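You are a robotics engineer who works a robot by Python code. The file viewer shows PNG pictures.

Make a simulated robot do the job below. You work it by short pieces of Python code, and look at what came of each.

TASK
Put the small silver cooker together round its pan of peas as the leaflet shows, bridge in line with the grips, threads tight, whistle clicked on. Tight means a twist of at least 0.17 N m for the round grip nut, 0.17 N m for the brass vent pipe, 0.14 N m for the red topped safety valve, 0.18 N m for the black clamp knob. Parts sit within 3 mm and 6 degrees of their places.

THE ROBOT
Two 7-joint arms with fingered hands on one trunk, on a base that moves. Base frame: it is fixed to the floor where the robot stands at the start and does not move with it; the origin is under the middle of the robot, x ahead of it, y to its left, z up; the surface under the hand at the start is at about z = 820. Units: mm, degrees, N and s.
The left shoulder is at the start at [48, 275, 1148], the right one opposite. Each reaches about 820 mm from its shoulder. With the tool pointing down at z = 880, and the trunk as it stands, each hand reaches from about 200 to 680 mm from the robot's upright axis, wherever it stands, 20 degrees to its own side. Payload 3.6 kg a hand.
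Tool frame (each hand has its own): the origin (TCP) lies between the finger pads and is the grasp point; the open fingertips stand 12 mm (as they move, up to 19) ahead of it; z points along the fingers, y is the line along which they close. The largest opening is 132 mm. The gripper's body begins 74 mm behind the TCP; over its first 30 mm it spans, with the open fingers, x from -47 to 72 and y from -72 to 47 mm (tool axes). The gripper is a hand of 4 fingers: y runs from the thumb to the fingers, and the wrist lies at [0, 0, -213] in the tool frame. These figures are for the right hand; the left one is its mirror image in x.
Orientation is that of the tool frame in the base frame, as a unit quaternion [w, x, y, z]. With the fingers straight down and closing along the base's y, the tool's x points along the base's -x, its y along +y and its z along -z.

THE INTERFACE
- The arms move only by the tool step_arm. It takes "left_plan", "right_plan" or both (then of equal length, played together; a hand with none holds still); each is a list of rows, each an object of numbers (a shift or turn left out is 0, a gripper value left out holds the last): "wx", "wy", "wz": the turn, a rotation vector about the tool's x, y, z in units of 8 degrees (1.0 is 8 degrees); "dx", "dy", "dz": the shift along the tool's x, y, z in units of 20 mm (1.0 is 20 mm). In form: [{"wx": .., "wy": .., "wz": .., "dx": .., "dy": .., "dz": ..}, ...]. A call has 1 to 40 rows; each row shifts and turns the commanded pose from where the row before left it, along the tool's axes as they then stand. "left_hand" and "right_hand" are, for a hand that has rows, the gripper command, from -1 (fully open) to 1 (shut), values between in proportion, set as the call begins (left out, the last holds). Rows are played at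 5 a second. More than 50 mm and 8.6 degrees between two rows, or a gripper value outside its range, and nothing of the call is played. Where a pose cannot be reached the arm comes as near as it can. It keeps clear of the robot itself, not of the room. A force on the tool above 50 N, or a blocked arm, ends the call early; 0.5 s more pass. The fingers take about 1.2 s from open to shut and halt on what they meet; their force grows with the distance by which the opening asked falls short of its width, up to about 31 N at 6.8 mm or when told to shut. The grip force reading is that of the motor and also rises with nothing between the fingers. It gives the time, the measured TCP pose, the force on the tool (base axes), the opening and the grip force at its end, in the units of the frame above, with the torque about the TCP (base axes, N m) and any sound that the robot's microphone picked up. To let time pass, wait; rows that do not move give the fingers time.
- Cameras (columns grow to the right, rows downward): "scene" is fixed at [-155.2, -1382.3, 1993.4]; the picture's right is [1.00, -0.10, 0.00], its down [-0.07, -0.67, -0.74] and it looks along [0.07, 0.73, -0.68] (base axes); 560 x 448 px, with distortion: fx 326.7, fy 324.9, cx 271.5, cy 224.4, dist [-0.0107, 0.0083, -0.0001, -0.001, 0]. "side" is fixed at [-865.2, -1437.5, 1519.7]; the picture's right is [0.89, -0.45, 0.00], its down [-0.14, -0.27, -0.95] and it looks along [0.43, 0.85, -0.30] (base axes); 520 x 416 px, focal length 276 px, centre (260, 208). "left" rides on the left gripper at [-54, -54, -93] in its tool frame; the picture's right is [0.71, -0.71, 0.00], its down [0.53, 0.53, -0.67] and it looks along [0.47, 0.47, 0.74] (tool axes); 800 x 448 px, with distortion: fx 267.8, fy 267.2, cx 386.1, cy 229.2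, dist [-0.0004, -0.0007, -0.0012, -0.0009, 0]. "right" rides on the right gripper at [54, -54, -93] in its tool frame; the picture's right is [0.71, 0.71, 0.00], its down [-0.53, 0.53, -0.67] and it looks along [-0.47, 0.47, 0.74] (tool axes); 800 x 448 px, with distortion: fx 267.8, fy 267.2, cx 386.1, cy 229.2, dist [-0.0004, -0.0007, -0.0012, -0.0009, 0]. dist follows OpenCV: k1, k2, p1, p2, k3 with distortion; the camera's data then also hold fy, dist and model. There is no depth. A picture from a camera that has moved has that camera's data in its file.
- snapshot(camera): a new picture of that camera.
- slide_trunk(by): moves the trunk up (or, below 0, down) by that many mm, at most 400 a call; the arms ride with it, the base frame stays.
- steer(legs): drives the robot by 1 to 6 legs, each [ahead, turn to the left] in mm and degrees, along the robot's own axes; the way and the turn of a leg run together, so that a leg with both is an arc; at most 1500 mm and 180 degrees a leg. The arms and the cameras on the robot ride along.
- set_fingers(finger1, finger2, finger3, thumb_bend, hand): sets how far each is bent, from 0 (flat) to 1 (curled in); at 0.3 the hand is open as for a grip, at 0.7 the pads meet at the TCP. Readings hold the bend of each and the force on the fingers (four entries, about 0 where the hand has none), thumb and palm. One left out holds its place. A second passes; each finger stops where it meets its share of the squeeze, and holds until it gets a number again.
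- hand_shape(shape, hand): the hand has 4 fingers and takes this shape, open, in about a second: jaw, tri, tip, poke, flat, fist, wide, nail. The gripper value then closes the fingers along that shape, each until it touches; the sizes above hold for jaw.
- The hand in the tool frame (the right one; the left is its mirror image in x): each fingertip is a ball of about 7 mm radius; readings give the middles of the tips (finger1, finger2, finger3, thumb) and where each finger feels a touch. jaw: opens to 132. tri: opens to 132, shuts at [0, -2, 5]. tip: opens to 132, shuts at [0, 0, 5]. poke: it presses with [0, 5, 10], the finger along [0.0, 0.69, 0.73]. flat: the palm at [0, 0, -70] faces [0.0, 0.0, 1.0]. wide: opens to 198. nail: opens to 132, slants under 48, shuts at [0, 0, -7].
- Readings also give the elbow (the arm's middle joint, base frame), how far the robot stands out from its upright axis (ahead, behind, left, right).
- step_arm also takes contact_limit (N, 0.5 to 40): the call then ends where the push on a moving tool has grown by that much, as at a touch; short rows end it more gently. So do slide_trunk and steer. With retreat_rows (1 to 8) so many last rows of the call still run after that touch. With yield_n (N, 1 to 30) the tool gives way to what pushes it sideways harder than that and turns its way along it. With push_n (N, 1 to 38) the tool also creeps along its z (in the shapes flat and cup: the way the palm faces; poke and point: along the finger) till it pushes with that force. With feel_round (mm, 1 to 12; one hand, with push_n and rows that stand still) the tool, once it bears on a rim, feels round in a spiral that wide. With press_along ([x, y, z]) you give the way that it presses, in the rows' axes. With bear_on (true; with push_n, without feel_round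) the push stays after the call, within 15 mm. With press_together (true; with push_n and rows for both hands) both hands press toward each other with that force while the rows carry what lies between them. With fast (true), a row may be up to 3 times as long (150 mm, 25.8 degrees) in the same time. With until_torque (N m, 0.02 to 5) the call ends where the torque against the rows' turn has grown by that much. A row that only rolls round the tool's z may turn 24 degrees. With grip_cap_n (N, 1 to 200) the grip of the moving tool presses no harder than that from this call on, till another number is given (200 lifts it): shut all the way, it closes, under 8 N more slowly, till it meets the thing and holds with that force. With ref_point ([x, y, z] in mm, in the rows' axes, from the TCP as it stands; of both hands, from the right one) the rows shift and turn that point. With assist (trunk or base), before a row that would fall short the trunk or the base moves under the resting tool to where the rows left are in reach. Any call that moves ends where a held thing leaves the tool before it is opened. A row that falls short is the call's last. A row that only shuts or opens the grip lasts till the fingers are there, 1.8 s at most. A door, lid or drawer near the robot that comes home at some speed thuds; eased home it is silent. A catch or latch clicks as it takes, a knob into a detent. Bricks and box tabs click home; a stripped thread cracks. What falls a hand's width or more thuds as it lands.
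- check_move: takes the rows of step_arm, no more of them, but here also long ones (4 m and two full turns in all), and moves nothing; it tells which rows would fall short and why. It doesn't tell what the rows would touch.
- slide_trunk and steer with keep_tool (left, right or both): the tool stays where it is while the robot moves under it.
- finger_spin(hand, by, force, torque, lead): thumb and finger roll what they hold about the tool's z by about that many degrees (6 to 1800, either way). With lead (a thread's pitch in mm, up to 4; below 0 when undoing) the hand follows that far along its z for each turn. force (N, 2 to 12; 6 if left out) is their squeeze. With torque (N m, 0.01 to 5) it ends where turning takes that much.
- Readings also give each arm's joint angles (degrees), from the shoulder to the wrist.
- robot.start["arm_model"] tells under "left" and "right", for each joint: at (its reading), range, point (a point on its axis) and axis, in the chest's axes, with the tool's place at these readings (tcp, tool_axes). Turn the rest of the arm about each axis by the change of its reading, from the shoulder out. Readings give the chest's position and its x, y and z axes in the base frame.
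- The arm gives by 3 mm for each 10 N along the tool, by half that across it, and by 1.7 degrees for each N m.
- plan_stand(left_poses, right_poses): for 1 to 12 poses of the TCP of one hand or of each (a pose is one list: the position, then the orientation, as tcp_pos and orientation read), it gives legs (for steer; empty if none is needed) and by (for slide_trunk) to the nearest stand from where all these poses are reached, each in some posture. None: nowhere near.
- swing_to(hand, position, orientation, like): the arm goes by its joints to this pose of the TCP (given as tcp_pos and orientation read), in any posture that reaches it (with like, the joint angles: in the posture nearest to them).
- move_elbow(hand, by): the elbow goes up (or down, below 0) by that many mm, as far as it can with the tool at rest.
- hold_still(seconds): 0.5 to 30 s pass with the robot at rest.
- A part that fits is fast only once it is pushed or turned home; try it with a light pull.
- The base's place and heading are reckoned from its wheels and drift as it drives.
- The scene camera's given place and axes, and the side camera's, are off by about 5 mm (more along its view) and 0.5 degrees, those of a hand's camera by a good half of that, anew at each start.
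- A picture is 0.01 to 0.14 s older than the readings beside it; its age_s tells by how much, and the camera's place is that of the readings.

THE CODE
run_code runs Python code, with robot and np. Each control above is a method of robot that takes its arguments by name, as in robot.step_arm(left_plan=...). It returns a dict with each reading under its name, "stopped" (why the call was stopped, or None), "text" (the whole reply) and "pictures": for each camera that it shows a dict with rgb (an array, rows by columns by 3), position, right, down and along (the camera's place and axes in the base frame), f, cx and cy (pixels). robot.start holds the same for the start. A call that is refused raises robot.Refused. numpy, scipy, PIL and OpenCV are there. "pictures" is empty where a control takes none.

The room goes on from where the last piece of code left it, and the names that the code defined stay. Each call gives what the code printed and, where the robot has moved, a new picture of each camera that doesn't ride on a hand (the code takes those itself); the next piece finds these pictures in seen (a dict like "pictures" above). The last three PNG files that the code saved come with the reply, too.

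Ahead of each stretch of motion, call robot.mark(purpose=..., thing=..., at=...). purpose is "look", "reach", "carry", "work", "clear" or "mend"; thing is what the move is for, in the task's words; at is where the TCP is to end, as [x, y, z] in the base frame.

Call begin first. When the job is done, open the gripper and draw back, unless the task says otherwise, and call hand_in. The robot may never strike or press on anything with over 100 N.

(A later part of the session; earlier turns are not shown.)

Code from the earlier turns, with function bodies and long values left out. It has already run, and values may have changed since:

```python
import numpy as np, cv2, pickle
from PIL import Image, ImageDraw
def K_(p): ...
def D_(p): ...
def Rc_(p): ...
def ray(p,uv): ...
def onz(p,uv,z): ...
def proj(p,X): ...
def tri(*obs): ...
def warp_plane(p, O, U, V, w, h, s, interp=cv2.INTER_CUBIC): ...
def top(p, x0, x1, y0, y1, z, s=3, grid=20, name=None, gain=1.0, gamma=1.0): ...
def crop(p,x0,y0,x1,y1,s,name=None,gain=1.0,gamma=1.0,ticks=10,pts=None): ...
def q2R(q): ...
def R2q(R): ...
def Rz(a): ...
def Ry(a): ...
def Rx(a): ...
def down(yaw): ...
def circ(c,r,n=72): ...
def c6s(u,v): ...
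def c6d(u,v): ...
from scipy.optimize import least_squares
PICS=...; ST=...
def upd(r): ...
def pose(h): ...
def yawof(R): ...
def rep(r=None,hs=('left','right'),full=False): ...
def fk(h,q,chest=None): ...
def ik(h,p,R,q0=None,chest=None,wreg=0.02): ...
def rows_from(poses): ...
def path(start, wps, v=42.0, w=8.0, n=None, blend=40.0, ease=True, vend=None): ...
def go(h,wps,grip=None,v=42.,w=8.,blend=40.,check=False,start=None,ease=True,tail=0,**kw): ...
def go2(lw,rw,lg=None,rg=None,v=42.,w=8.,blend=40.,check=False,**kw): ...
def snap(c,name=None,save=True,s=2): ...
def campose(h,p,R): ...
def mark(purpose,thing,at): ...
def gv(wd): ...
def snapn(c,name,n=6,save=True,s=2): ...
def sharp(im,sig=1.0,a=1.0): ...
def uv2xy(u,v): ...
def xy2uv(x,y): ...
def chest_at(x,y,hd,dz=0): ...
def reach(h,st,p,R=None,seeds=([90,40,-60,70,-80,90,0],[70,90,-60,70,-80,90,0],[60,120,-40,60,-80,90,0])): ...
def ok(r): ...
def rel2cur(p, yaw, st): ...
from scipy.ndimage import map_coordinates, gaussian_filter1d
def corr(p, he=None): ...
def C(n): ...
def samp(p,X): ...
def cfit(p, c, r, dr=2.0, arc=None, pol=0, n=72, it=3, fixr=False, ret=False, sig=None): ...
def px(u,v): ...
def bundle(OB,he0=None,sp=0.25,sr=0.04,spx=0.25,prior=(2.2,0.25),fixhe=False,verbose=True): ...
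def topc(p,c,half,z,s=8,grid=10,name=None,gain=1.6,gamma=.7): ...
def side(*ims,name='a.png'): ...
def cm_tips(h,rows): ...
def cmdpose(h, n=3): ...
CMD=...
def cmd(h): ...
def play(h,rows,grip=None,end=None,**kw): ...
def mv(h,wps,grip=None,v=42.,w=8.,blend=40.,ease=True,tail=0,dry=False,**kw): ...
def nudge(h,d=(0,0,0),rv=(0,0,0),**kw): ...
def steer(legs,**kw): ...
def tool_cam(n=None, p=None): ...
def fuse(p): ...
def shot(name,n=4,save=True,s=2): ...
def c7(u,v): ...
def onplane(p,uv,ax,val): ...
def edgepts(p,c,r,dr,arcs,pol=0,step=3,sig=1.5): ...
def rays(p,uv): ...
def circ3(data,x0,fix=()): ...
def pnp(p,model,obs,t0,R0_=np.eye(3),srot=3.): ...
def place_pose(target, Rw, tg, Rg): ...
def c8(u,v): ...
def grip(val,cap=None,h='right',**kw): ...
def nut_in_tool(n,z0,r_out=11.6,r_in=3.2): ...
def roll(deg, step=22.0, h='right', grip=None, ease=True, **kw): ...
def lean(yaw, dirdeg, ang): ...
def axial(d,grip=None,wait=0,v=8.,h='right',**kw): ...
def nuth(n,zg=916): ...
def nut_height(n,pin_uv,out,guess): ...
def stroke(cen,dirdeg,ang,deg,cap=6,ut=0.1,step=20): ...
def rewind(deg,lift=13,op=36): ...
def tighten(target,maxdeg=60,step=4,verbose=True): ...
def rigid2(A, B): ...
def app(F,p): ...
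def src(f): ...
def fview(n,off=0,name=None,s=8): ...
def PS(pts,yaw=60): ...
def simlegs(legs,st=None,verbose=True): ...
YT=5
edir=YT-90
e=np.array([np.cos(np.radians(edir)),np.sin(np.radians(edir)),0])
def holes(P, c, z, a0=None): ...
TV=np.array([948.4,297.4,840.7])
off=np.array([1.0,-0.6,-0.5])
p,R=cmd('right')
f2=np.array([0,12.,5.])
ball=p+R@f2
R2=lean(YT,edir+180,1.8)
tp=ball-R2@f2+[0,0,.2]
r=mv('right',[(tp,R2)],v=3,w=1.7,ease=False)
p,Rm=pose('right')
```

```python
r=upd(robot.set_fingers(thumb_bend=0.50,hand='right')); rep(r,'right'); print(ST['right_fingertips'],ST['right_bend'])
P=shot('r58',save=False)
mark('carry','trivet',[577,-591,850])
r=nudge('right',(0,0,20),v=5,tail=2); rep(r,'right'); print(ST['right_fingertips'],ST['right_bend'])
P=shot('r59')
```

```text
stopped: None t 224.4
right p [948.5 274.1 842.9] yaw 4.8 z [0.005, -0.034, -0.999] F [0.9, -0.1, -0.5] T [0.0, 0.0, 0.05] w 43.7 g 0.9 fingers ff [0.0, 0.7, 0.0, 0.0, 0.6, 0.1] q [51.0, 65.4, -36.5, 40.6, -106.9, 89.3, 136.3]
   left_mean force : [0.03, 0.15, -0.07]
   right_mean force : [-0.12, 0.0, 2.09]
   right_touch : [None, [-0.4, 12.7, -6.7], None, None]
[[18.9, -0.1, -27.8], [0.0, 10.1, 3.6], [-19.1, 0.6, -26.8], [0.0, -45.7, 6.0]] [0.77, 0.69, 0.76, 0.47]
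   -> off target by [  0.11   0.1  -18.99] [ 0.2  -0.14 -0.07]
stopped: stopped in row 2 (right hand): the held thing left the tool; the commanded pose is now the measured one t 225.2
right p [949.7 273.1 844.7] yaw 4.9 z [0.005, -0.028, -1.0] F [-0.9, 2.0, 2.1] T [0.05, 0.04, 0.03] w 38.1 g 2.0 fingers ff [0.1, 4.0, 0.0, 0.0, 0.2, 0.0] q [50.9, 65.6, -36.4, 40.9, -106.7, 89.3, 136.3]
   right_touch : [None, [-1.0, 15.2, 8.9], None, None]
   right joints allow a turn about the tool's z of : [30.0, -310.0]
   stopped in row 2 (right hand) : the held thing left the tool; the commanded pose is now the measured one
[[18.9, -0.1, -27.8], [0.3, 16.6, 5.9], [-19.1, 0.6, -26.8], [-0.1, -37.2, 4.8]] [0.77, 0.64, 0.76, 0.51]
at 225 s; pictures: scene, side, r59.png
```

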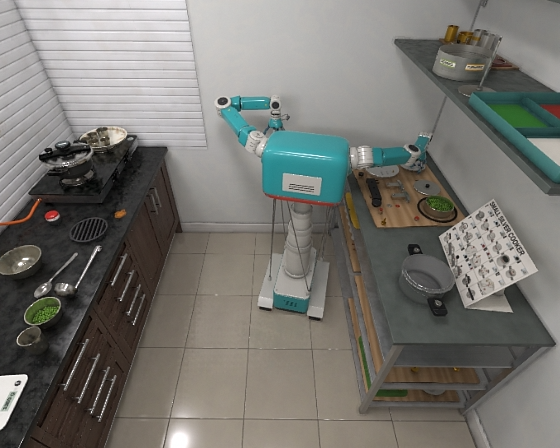

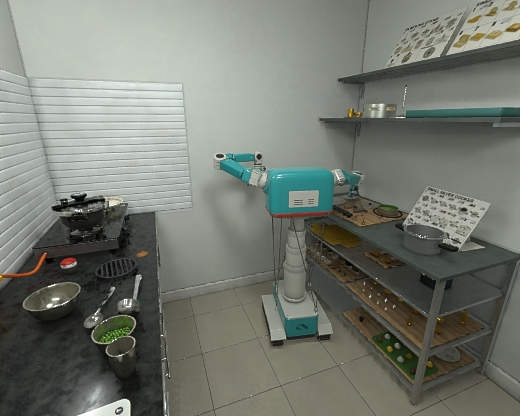

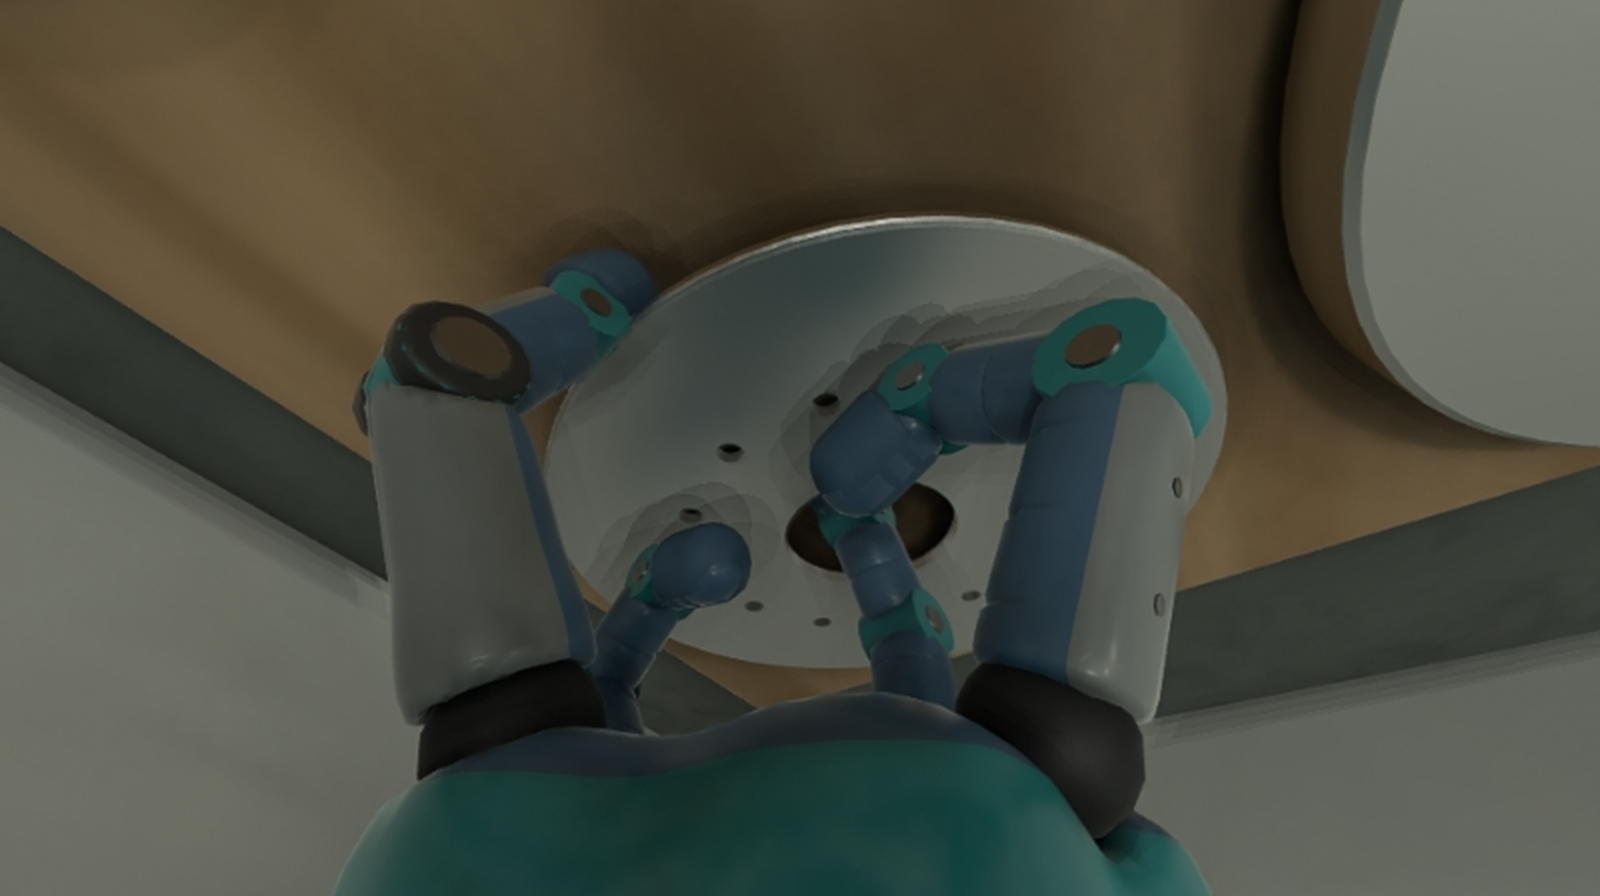

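```python
def circpose(P,data,c0,n0=(0,0,1.),verbose=True):
    # data: list of (radius, height over the plane, uv points); fits centre and normal
    rr=[(r_,h_,rays(P,np.array(uv,float))) for r_,h_,uv in data]
    def f(x):
        n=np.array([x[3],x[4],1.]); n/=np.linalg.norm(n); out=[]
        for r_,h_,(o,d) in rr:
            c=x[:3]+h_*n; t=((c-o)@n)/(d@n); X=o+d*t[:,None]; out.append(np.linalg.norm(X-c,axis=1)-r_)
        return np.concatenate(out)
    s=least_squares(f,np.r_[c0,n0[0]/n0[2],n0[1]/n0[2]],loss='soft_l1',f_scale=.4); x=s.x; n=np.array([x[3],x[4],1.]); n/=np.linalg.norm(n)
    if verbose: print('   c',x[:3],'n',n,'tilt %.1f toward %.0f'%(np.degrees(np.arccos(n[2])),np.degrees(np.arctan2(n[1],n[0]))),'res',np.abs(f(x)).max().round(2))
    return x[:3],n
PX=lambda L:[px(*q) for q in L]
P=C('r59')
c,n=circpose(P,[(45.8,0,PX([(826,400),(730,452),(691,515),(754,606),(822,622),(971,596)])),(80.3,0,PX([(930,222),(1100,250),(1226,410),(840,667),(700,655),(555,450),(700,280)]))],[948,305,850])
p,R=pose('right'); print('in tool',R.T@(c-p),R.T@n)
print(R.T@(c-p))
fview('r59',8,'a.png'); fview('r58',8,'b.png')
Image.fromarray(PICS['r58']['rgb']).resize((1600,896),Image.LANCZOS).save('c.png')
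```

```text
c [950.4  311.64 847.11] n [0.01 0.08 1.  ] tilt 4.9 toward 84 res 2.85
in tool [-4.02 38.26 -3.48] [-0.02  0.06 -1.  ]
[-4.02 38.26 -3.48]
at 225 s; pictures: a.png, b.png, c.png
```

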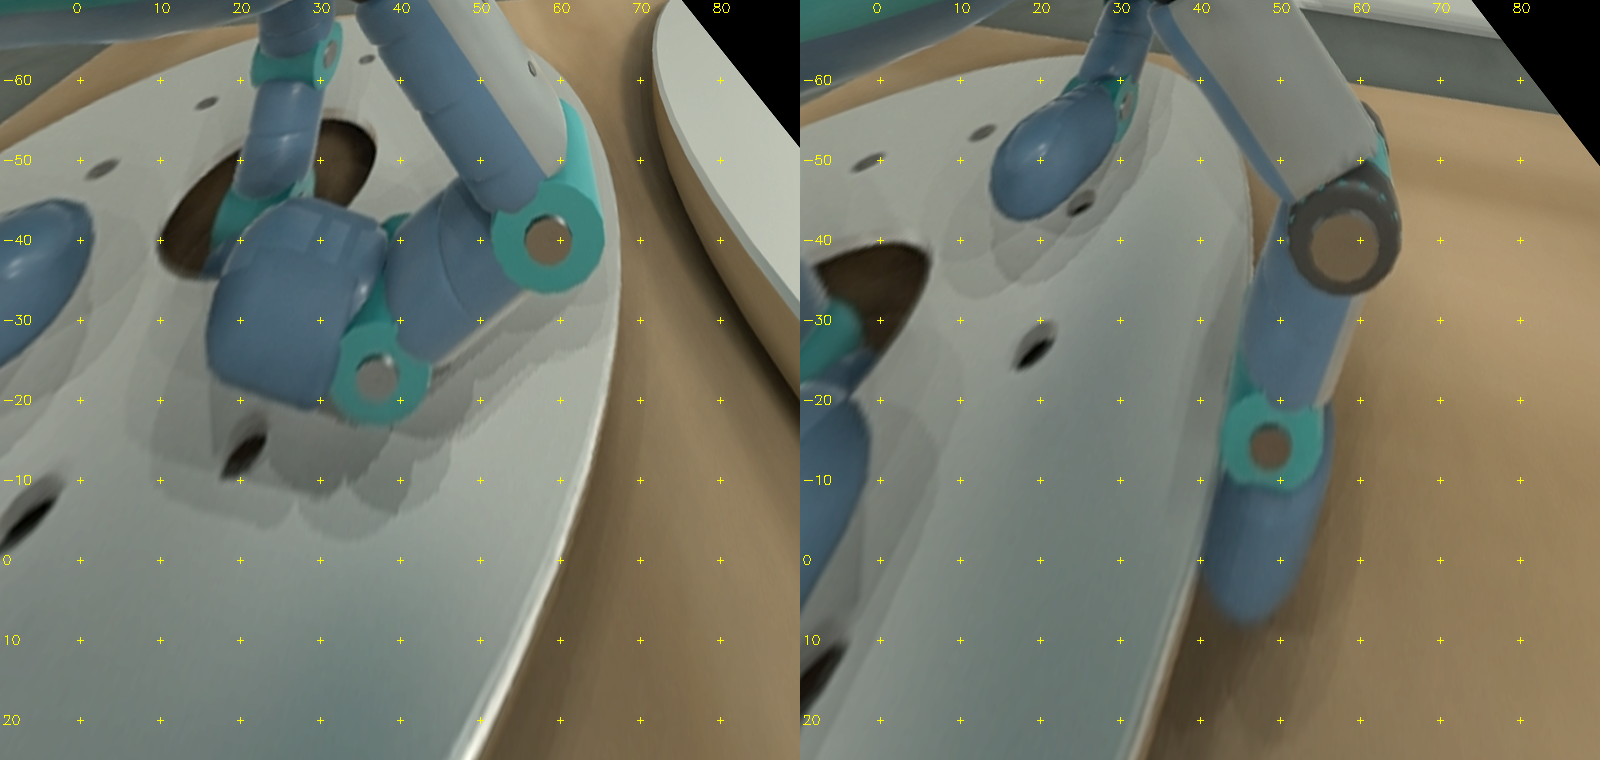

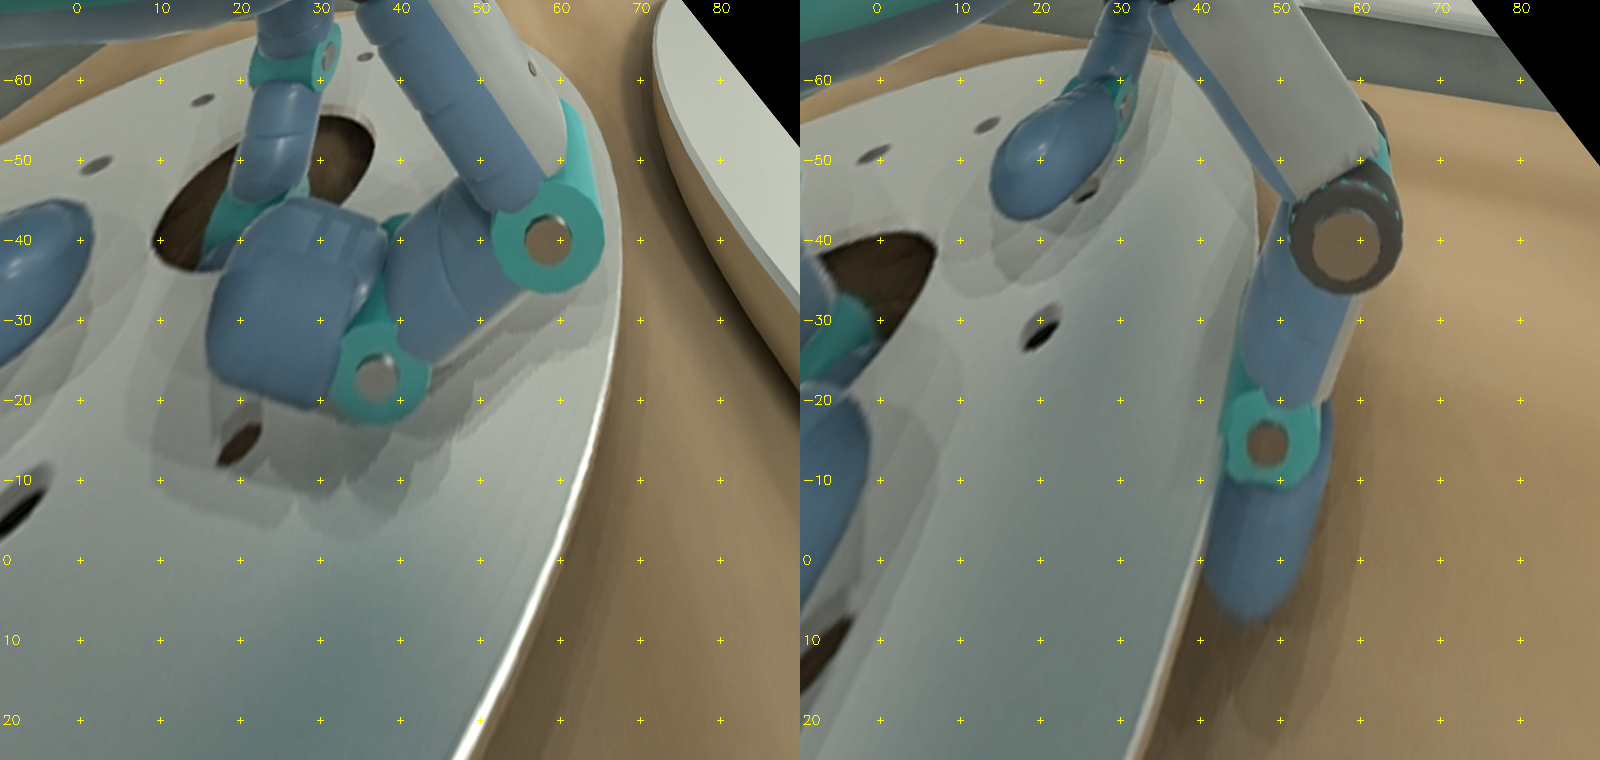

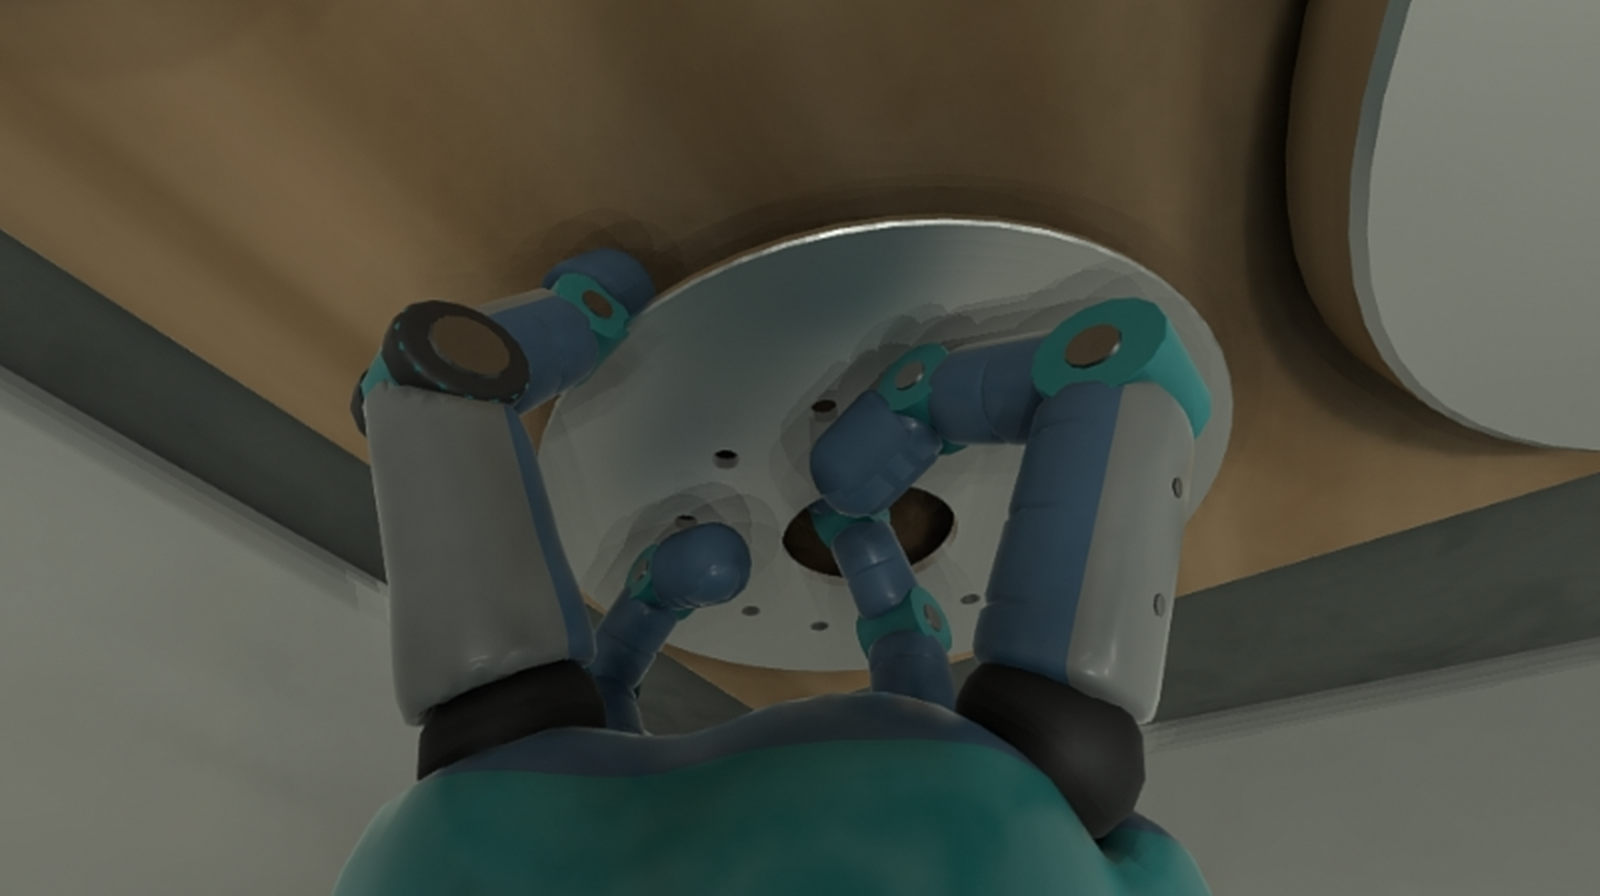

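```python
r=upd(robot.hold_still(seconds=0.5)); rep(r,'right'); print(ST['right_fingertips'],ST['right_bend'])
P=shot('r60')
def edge3(P,c,n,r_,dr,arcs=((0,359),),step=4,pol=0,h=0):
    a_=np.cross(n,[0,1,0.]); a_/=np.linalg.norm(a_); b_=np.cross(n,a_); a_,b_=(-a_,-b_) if a_[0]<0 else (a_,b_); out=[]
    for a0,a1 in arcs:
        a=np.radians(np.arange(a0,a1+.1,step)); rs=np.linspace(r_-dr,r_+dr,61); dirs=np.cos(a)[:,None]*a_+np.sin(a)[:,None]*b_
        X=c+h*n+dirs[:,None,:]*rs[None,:,None]; I=samp(P,X); G=gaussian_filter1d(I,1.5,axis=1,order=1); g=np.linalg.norm(G,axis=2) if pol==0 else pol*G.sum(2)
        for i in range(len(a)):
            if np.isnan(g[i]).any(): continue
            j=g[i].argmax()
            if 2<j<58: out.append(proj(P,X[i,j])[0])
    return np.array(out)
hp=PX([(826,400),(730,452),(691,515),(754,606),(822,622),(971,596)])
mod={i:np.r_[45.8*np.cos(np.radians(a)),45.8*np.sin(np.radians(a)),0] for i,a in enumerate([-110,-80,-50,10,40,100])}
t,Rm=pnp(C('r59'),mod,dict(enumerate(hp)),[950,310,848],srot=100); p,R=pose('right'); print(Rm[:,2],'in tool',R.T@(t-p))
```

```text
stopped: None t 226.0
right p [949.3 272.1 843.4] yaw 4.9 z [0.005, -0.034, -0.999] F [0.7, 0.1, 1.4] T [0.04, 0.01, -0.01] w 36.3 g 2.8 fingers ff [0.1, 4.4, 0.1, 0.0, 1.8, 0.0] q [51.0, 65.5, -36.5, 40.7, -106.8, 89.3, 136.3]
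   left_mean force : [0.13, 0.01, -0.18]
   right_mean force : [0.19, 1.33, 1.66]
   right_touch : [None, [0.1, 14.7, 6.2], None, [-0.8, -37.5, -11.1]]
[[18.9, -0.1, -27.8], [-0.8, 12.6, 5.5], [-19.1, 0.6, -26.8], [0.1, -35.8, 3.8]] [0.77, 0.66, 0.76, 0.51]
   pnp t [949.35 310.37 847.84] rot [-4.47 -0.08 -2.05] res px 0.78
[-0.    0.08  1.  ] in tool [-3.35 37.95 -5.73]
at 226 s; pictures: scene, side, r60.png
```

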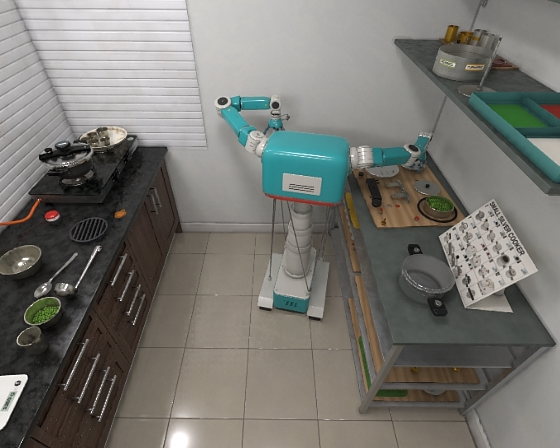

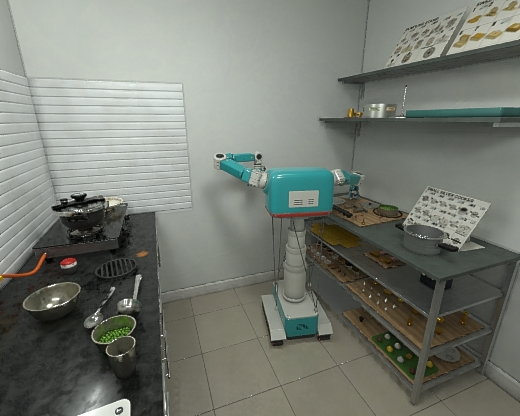

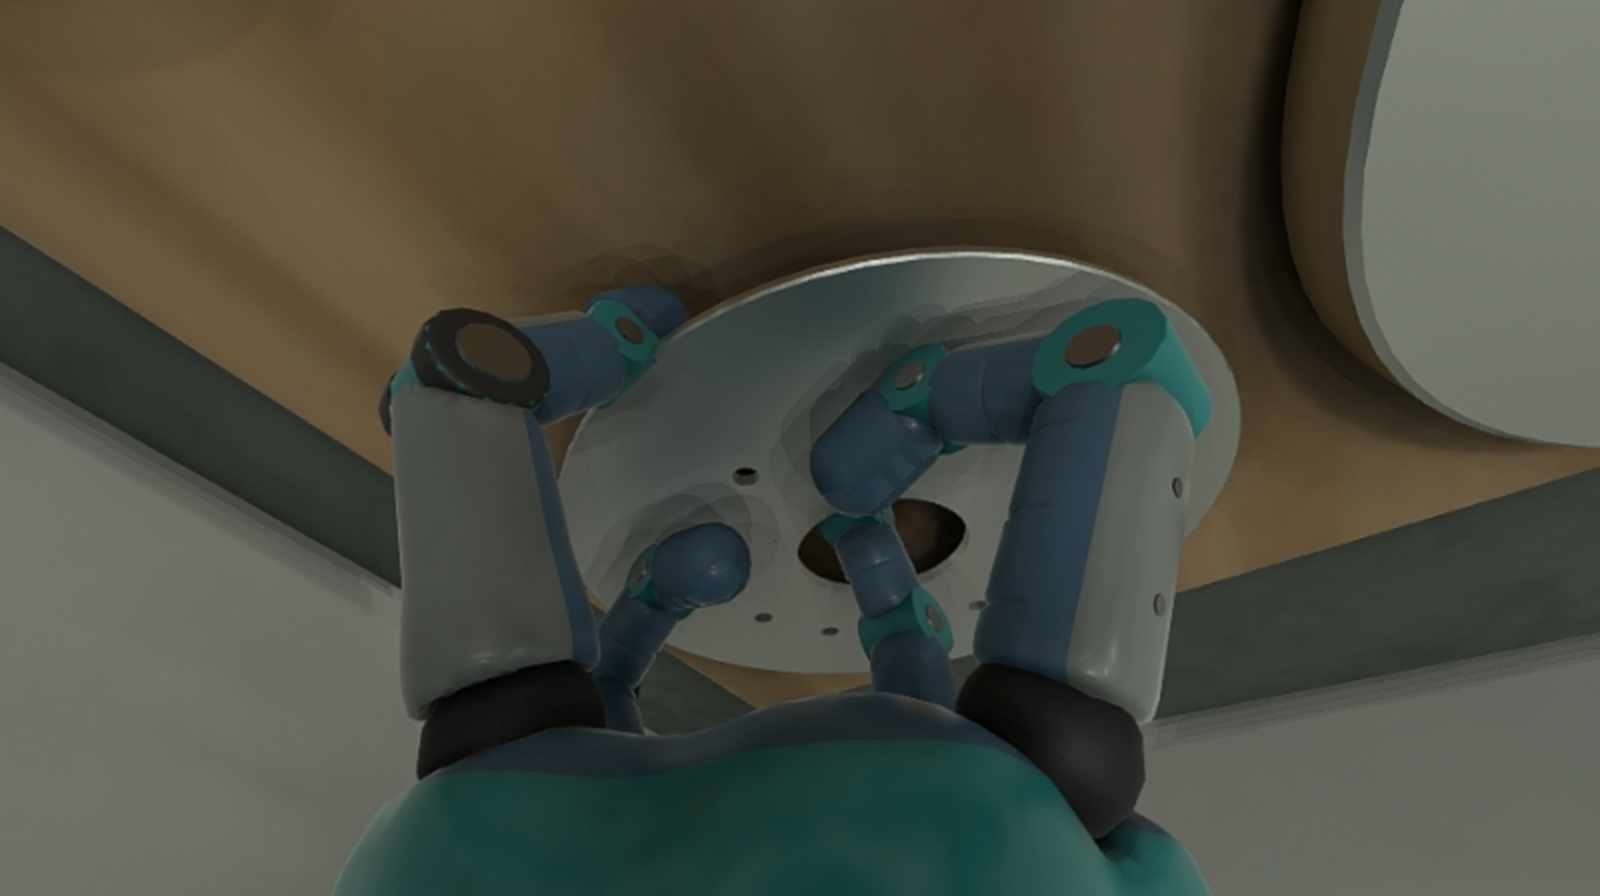

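```python
mark('work','trivet',pose('right')[0])
r=upd(robot.set_fingers(thumb_bend=0.57,hand='right')); rep(r,'right'); print(ST['right_fingertips'],ST['right_bend'])
CMD.clear()
r=nudge('right',(0,0,4),v=1,ease=False,tail=1); rep(r,'right'); print(ST['right_fingertips'],ST['right_bend'])
P=shot('r61')
```

```text
stopped: None t 227.0
right p [949.3 271.8 843.7] yaw 4.9 z [0.005, -0.034, -0.999] F [0.8, 0.5, 3.6] T [-0.14, 0.01, 0.0] w 35.9 g 3.2 fingers ff [0.0, 2.4, 0.1, 0.0, 3.8, 0.0] q [51.1, 65.5, -36.5, 40.6, -106.9, 89.4, 136.3]
   left_mean force : [-0.07, 0.02, 0.15]
   right_mean force : [0.22, 0.57, 2.0]
   right_touch : [None, [1.8, 16.0, 1.9], None, [0.7, -32.3, 15.1]]
[[18.9, -0.1, -27.8], [0.3, 13.4, 6.1], [-19.1, 0.6, -26.8], [-0.2, -31.6, 6.7]] [0.77, 0.66, 0.76, 0.37]
   -> off target by [-1.07  0.22 -1.27] [-0.12  0.01  0.04]
stopped: None t 228.2
right p [948.8 273.2 845.6] yaw 4.9 z [0.005, -0.034, -0.999] F [0.1, 0.3, -0.8] T [0.0, 0.0, -0.01] w 37.0 g 2.3 fingers ff [0.1, 2.4, 0.0, 0.0, 2.0, 0.0] q [51.0, 65.8, -36.5, 41.3, -106.8, 89.7, 136.7]
   right_touch : [None, [0.3, 19.0, -5.7], None, [0.3, -35.9, -10.7]]
   right joints allow a turn about the tool's z of : [30.0, -310.0]
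[[18.9, -0.1, -27.8], [0.4, 13.3, 7.0], [-19.1, 0.6, -26.8], [-0.2, -32.1, 8.2]] [0.77, 0.65, 0.76, 0.36]
at 228 s; pictures: scene, side, r61.png
```

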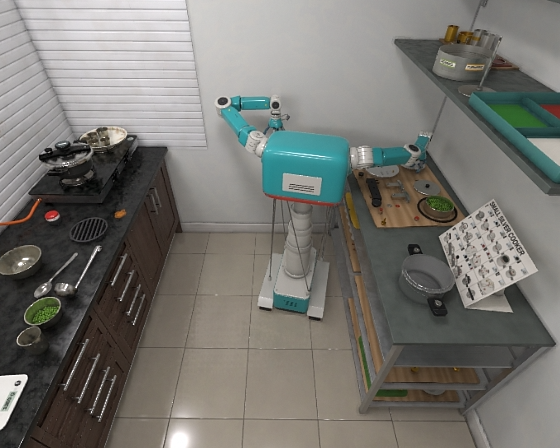

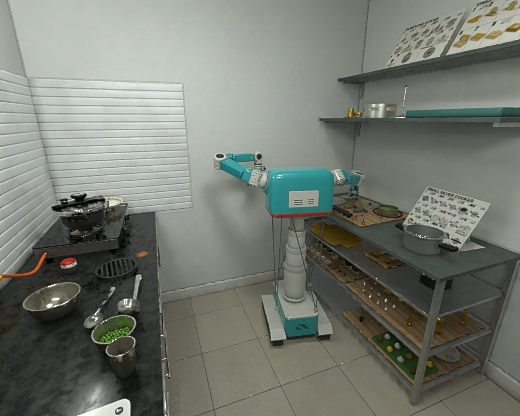

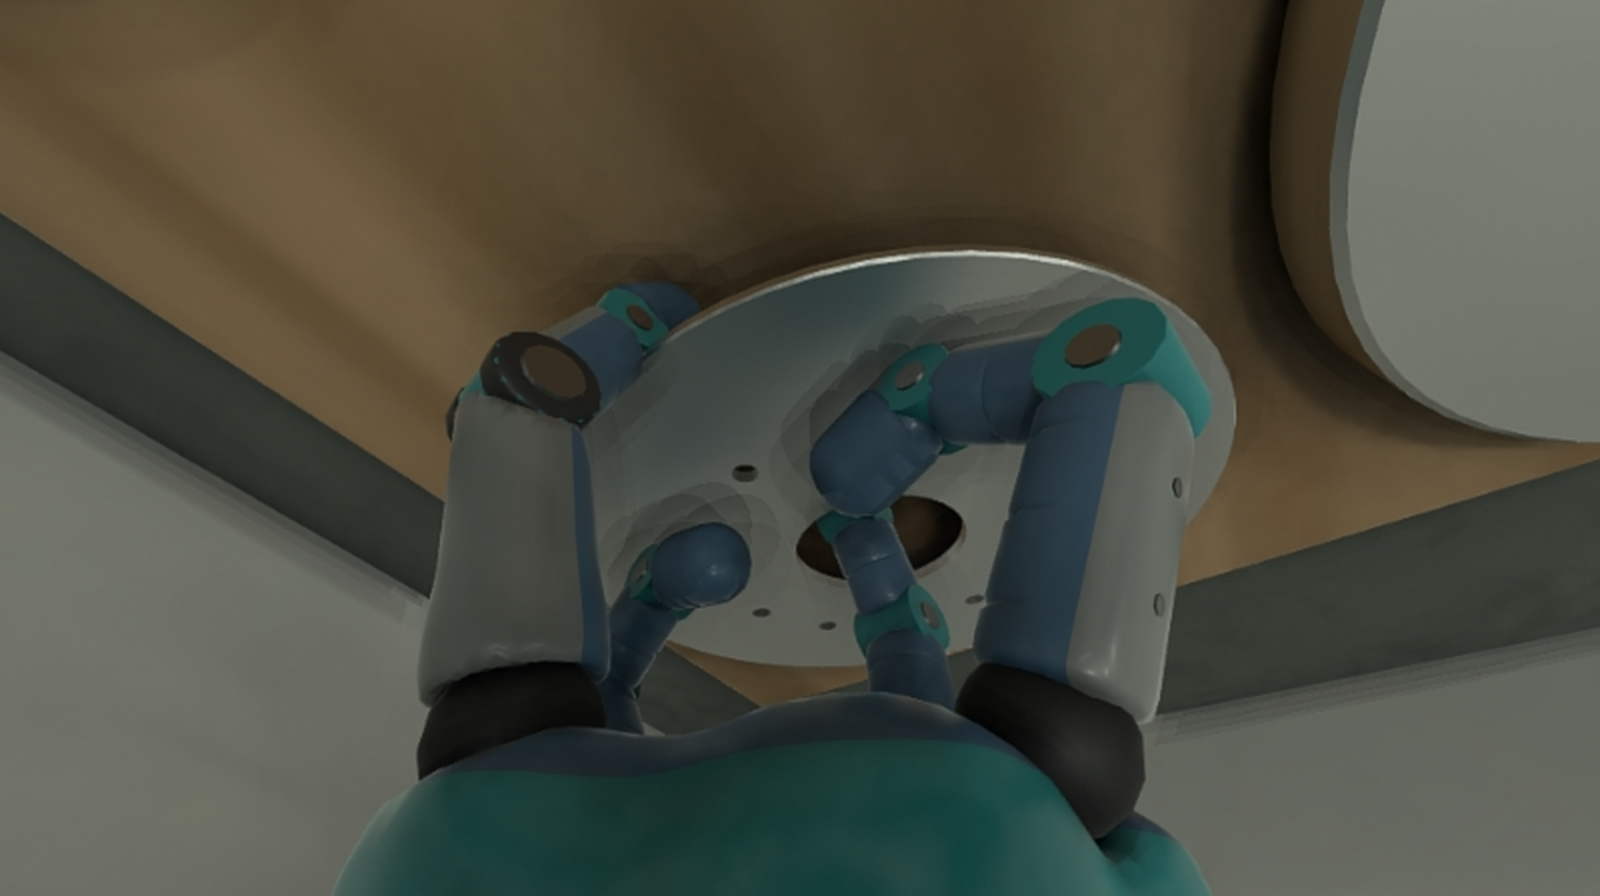

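```python
r=nudge('right',(0,0,4),v=1,ease=False,tail=1,grip_cap_n=25); rep(r,'right'); print(ST['right_fingertips'],ST['right_bend'])
P=shot('r62')
```

```text
-> off target by [ 0.23 -1.28 -1.38] [-0.12  0.01  0.04]
stopped: None t 229.3
right p [950.1 271.7 849.5] yaw 4.9 z [0.005, -0.034, -0.999] F [-0.5, 0.5, -0.5] T [0.02, 0.03, -0.04] w 37.3 g 2.8 fingers ff [0.3, 2.7, 0.1, 0.0, 2.8, 0.0] q [51.3, 66.1, -36.4, 41.3, -106.7, 90.1, 136.6]
   right_touch : [[36.5, -1.0, -13.6], [0.3, 18.9, -6.5], None, [-0.5, -34.2, -14.2]]
   right joints allow a turn about the tool's z of : [30.0, -310.0]
[[18.9, -0.1, -27.8], [0.3, 13.0, 7.6], [-19.1, 0.6, -26.8], [-0.2, -32.1, 8.2]] [0.77, 0.65, 0.76, 0.59]
at 229 s; pictures: scene, side, r62.png
```

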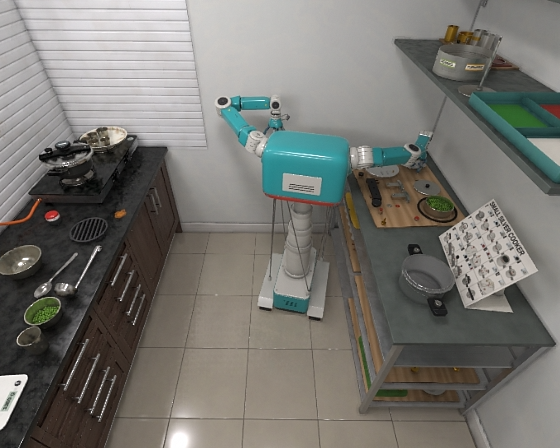

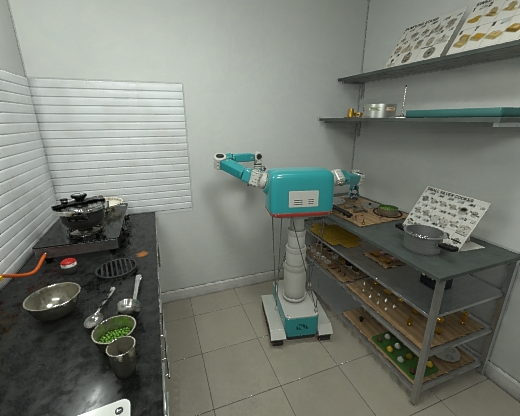

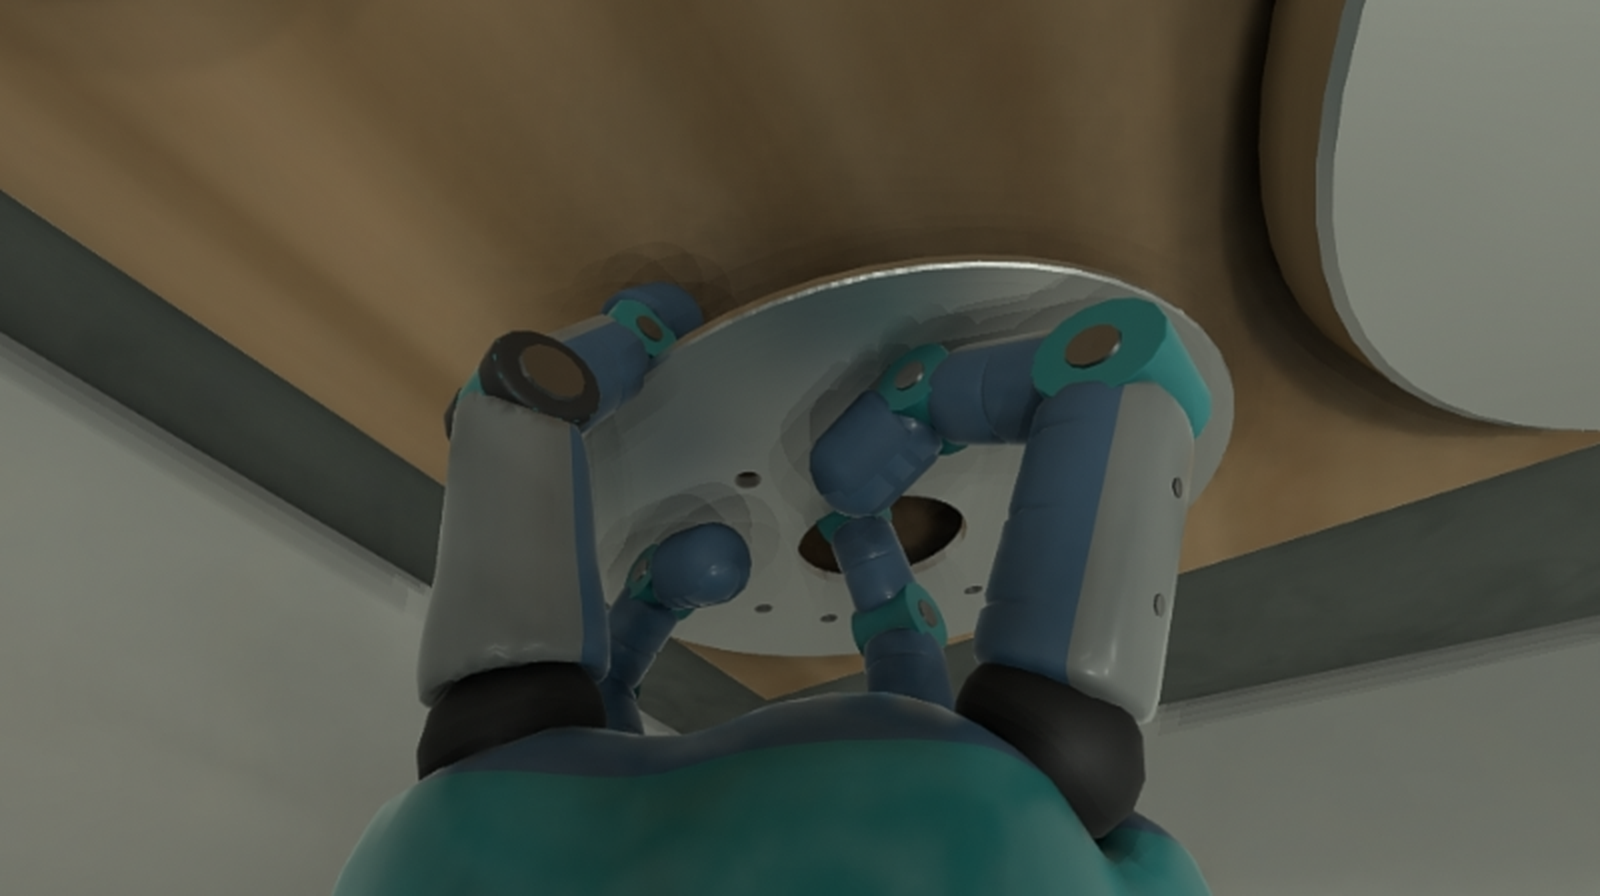

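```python
r=upd(robot.set_fingers(thumb_bend=0.63,hand='right')); rep(r,'right'); print(ST['right_fingertips'],ST['right_bend'])
mark('carry','trivet',[577,-591,850])
r=nudge('right',(0,0,16),v=3,ease=False,tail=2); rep(r,'right'); print(ST['right_fingertips'],ST['right_bend'])
P=shot('r63')
```

```text
stopped: None t 230.2
right p [950.5 272.7 851.1] yaw 4.9 z [0.005, -0.024, -1.0] F [-0.5, 0.0, 1.5] T [0.26, 0.07, 0.02] w 20.1 g 20.2 fingers ff [5.7, 12.1, 4.1, 0.0, 17.8, 0.0] q [51.1, 66.3, -36.1, 41.6, -106.3, 90.0, 136.5]
   left_mean force : [-0.11, 0.04, 0.25]
   right_mean force : [0.04, -1.02, 1.26]
   right_touch : [[37.3, -1.3, -14.3], [-0.1, 28.0, -7.3], [-36.2, -0.6, -13.8], [-0.7, -25.0, -16.0]]
[[18.8, 0.3, -29.4], [0.2, 22.8, 10.0], [-19.2, 0.2, -27.9], [0.1, -9.4, 0.1]] [0.77, 0.58, 0.77, 0.69]
   -> off target by [0.03 0.62 0.33] [-0.12  0.01  0.04]
stopped: None t 231.9
right p [949.9 273.6 867.2] yaw 4.9 z [0.005, -0.034, -0.999] F [0.5, 0.0, 0.3] T [0.0, 0.0, 0.01] w 19.5 g 9.2 fingers ff [3.1, 7.5, 2.9, 0.1, 5.3, 0.0] q [52.5, 67.2, -36.4, 42.5, -106.4, 92.0, 137.1]
   left_mean force : [0.1, 0.08, 0.64]
   right_mean force : [0.11, 0.32, -0.62]
   right_touch : [[37.0, -1.8, -14.1], [0.9, 20.3, -3.7], [-37.0, -1.4, -14.1], [-0.1, -33.3, -21.3]]
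   right joints allow a turn about the tool's z of : [30.0, -310.0]
[[18.4, -0.4, -25.7], [0.4, 13.9, 7.6], [-19.5, -0.4, -26.5], [0.2, -15.3, -1.9]] [0.76, 0.64, 0.76, 0.61]
at 232 s; pictures: scene, side, r63.png
```

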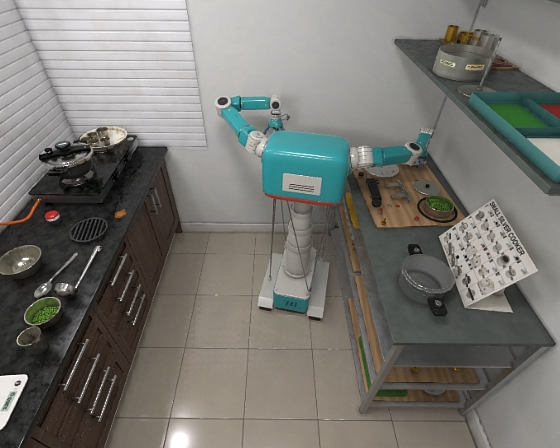

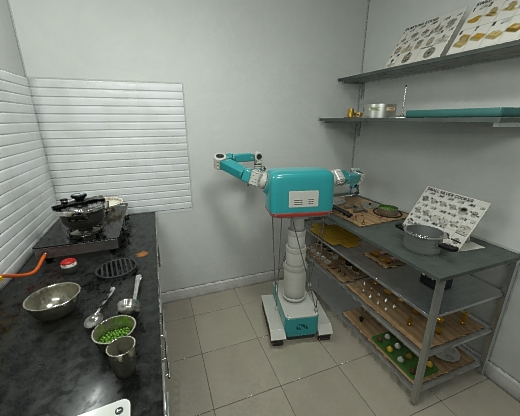

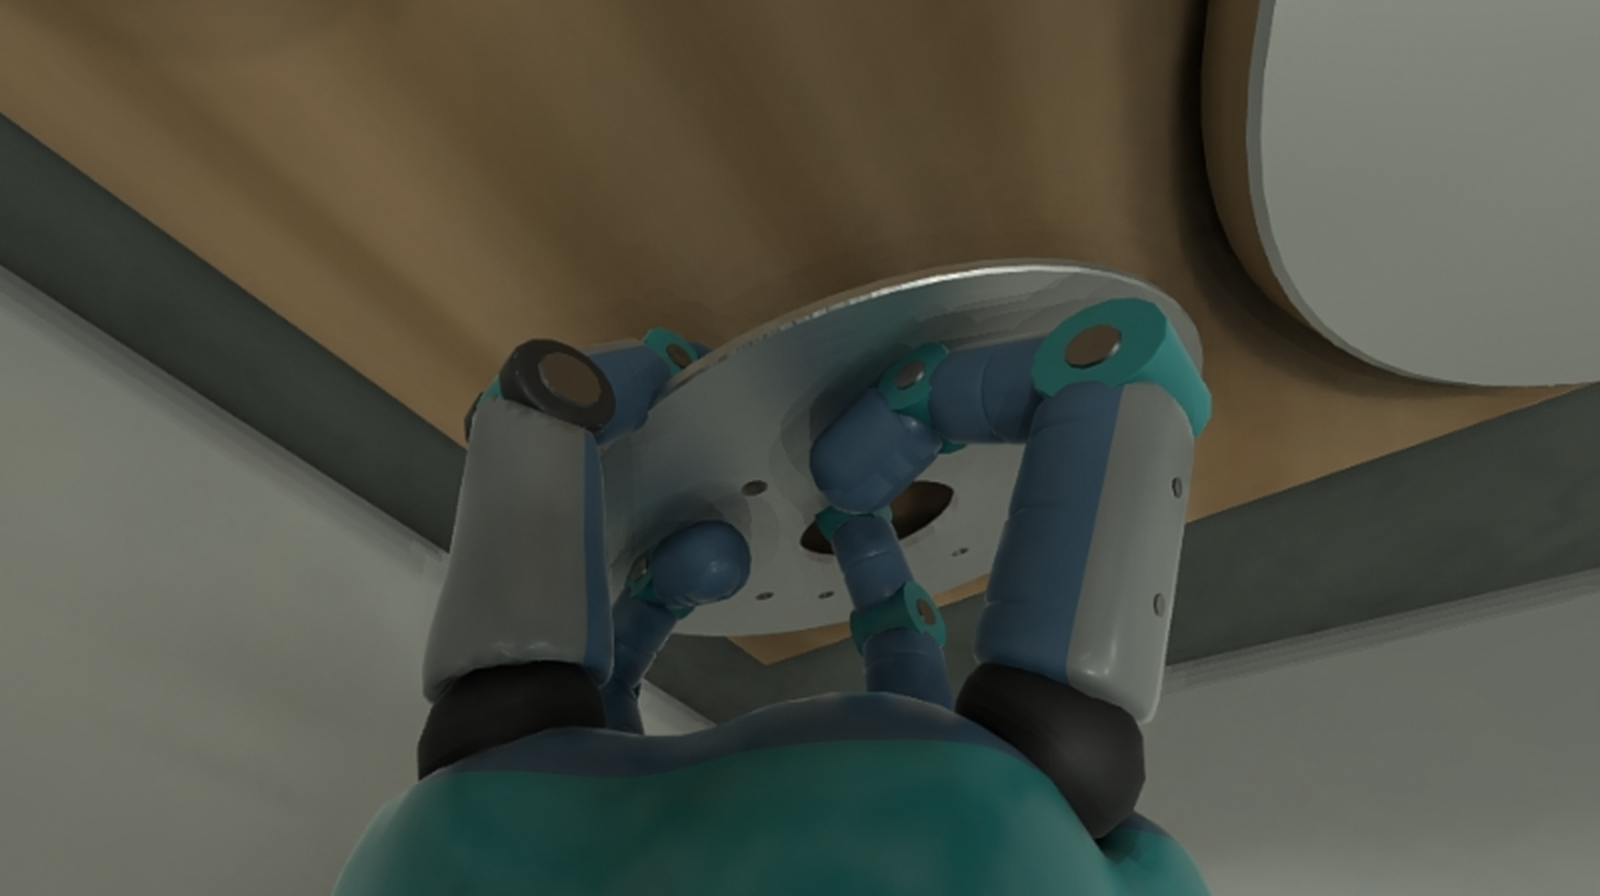

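```python
r=nudge('right',(-4,-3,28),v=7,tail=2); rep(r,'right'); print(ST['right_fingertips'],ST['right_bend'])
P=shot('r64')
a=PICS['r63']['f32'];b=PICS['r64']['f32']
side(crop(PICS['r63'],330,200,520,330,4,gain=1.5,gamma=.8),crop(PICS['r64'],330,200,520,330,4,gain=1.5,gamma=.8),name='a.png')
```

```text
-> off target by [-0.17 -0.58  0.83] [ 0.   -0.1   0.04]
stopped: None t 234.0
right p [945.7 269.4 895.7] yaw 4.9 z [0.007, -0.032, -0.999] F [1.1, -0.3, 1.4] T [0.08, 0.03, 0.0] w 15.4 g 6.7 fingers ff [2.5, 2.6, 1.9, 0.0, 6.0, 0.1] q [52.9, 70.2, -35.6, 46.8, -105.2, 95.1, 139.2]
   left_mean force : [-0.28, -0.03, 0.22]
   right_mean force : [0.01, -0.08, -0.43]
   right_touch : [[37.0, -4.6, -15.5], [-0.8, 5.9, -2.4], [-37.2, -5.1, -14.9], [0.2, -36.1, -38.5]]
   right joints allow a turn about the tool's z of : [30.0, -310.0]
[[19.6, -0.2, -25.9], [-0.2, 5.0, 3.6], [-19.2, -0.5, -24.7], [0.1, -8.5, -5.3]] [0.76, 0.71, 0.76, 0.65]
at 234 s; pictures: scene, side, r64.png, a.png
```

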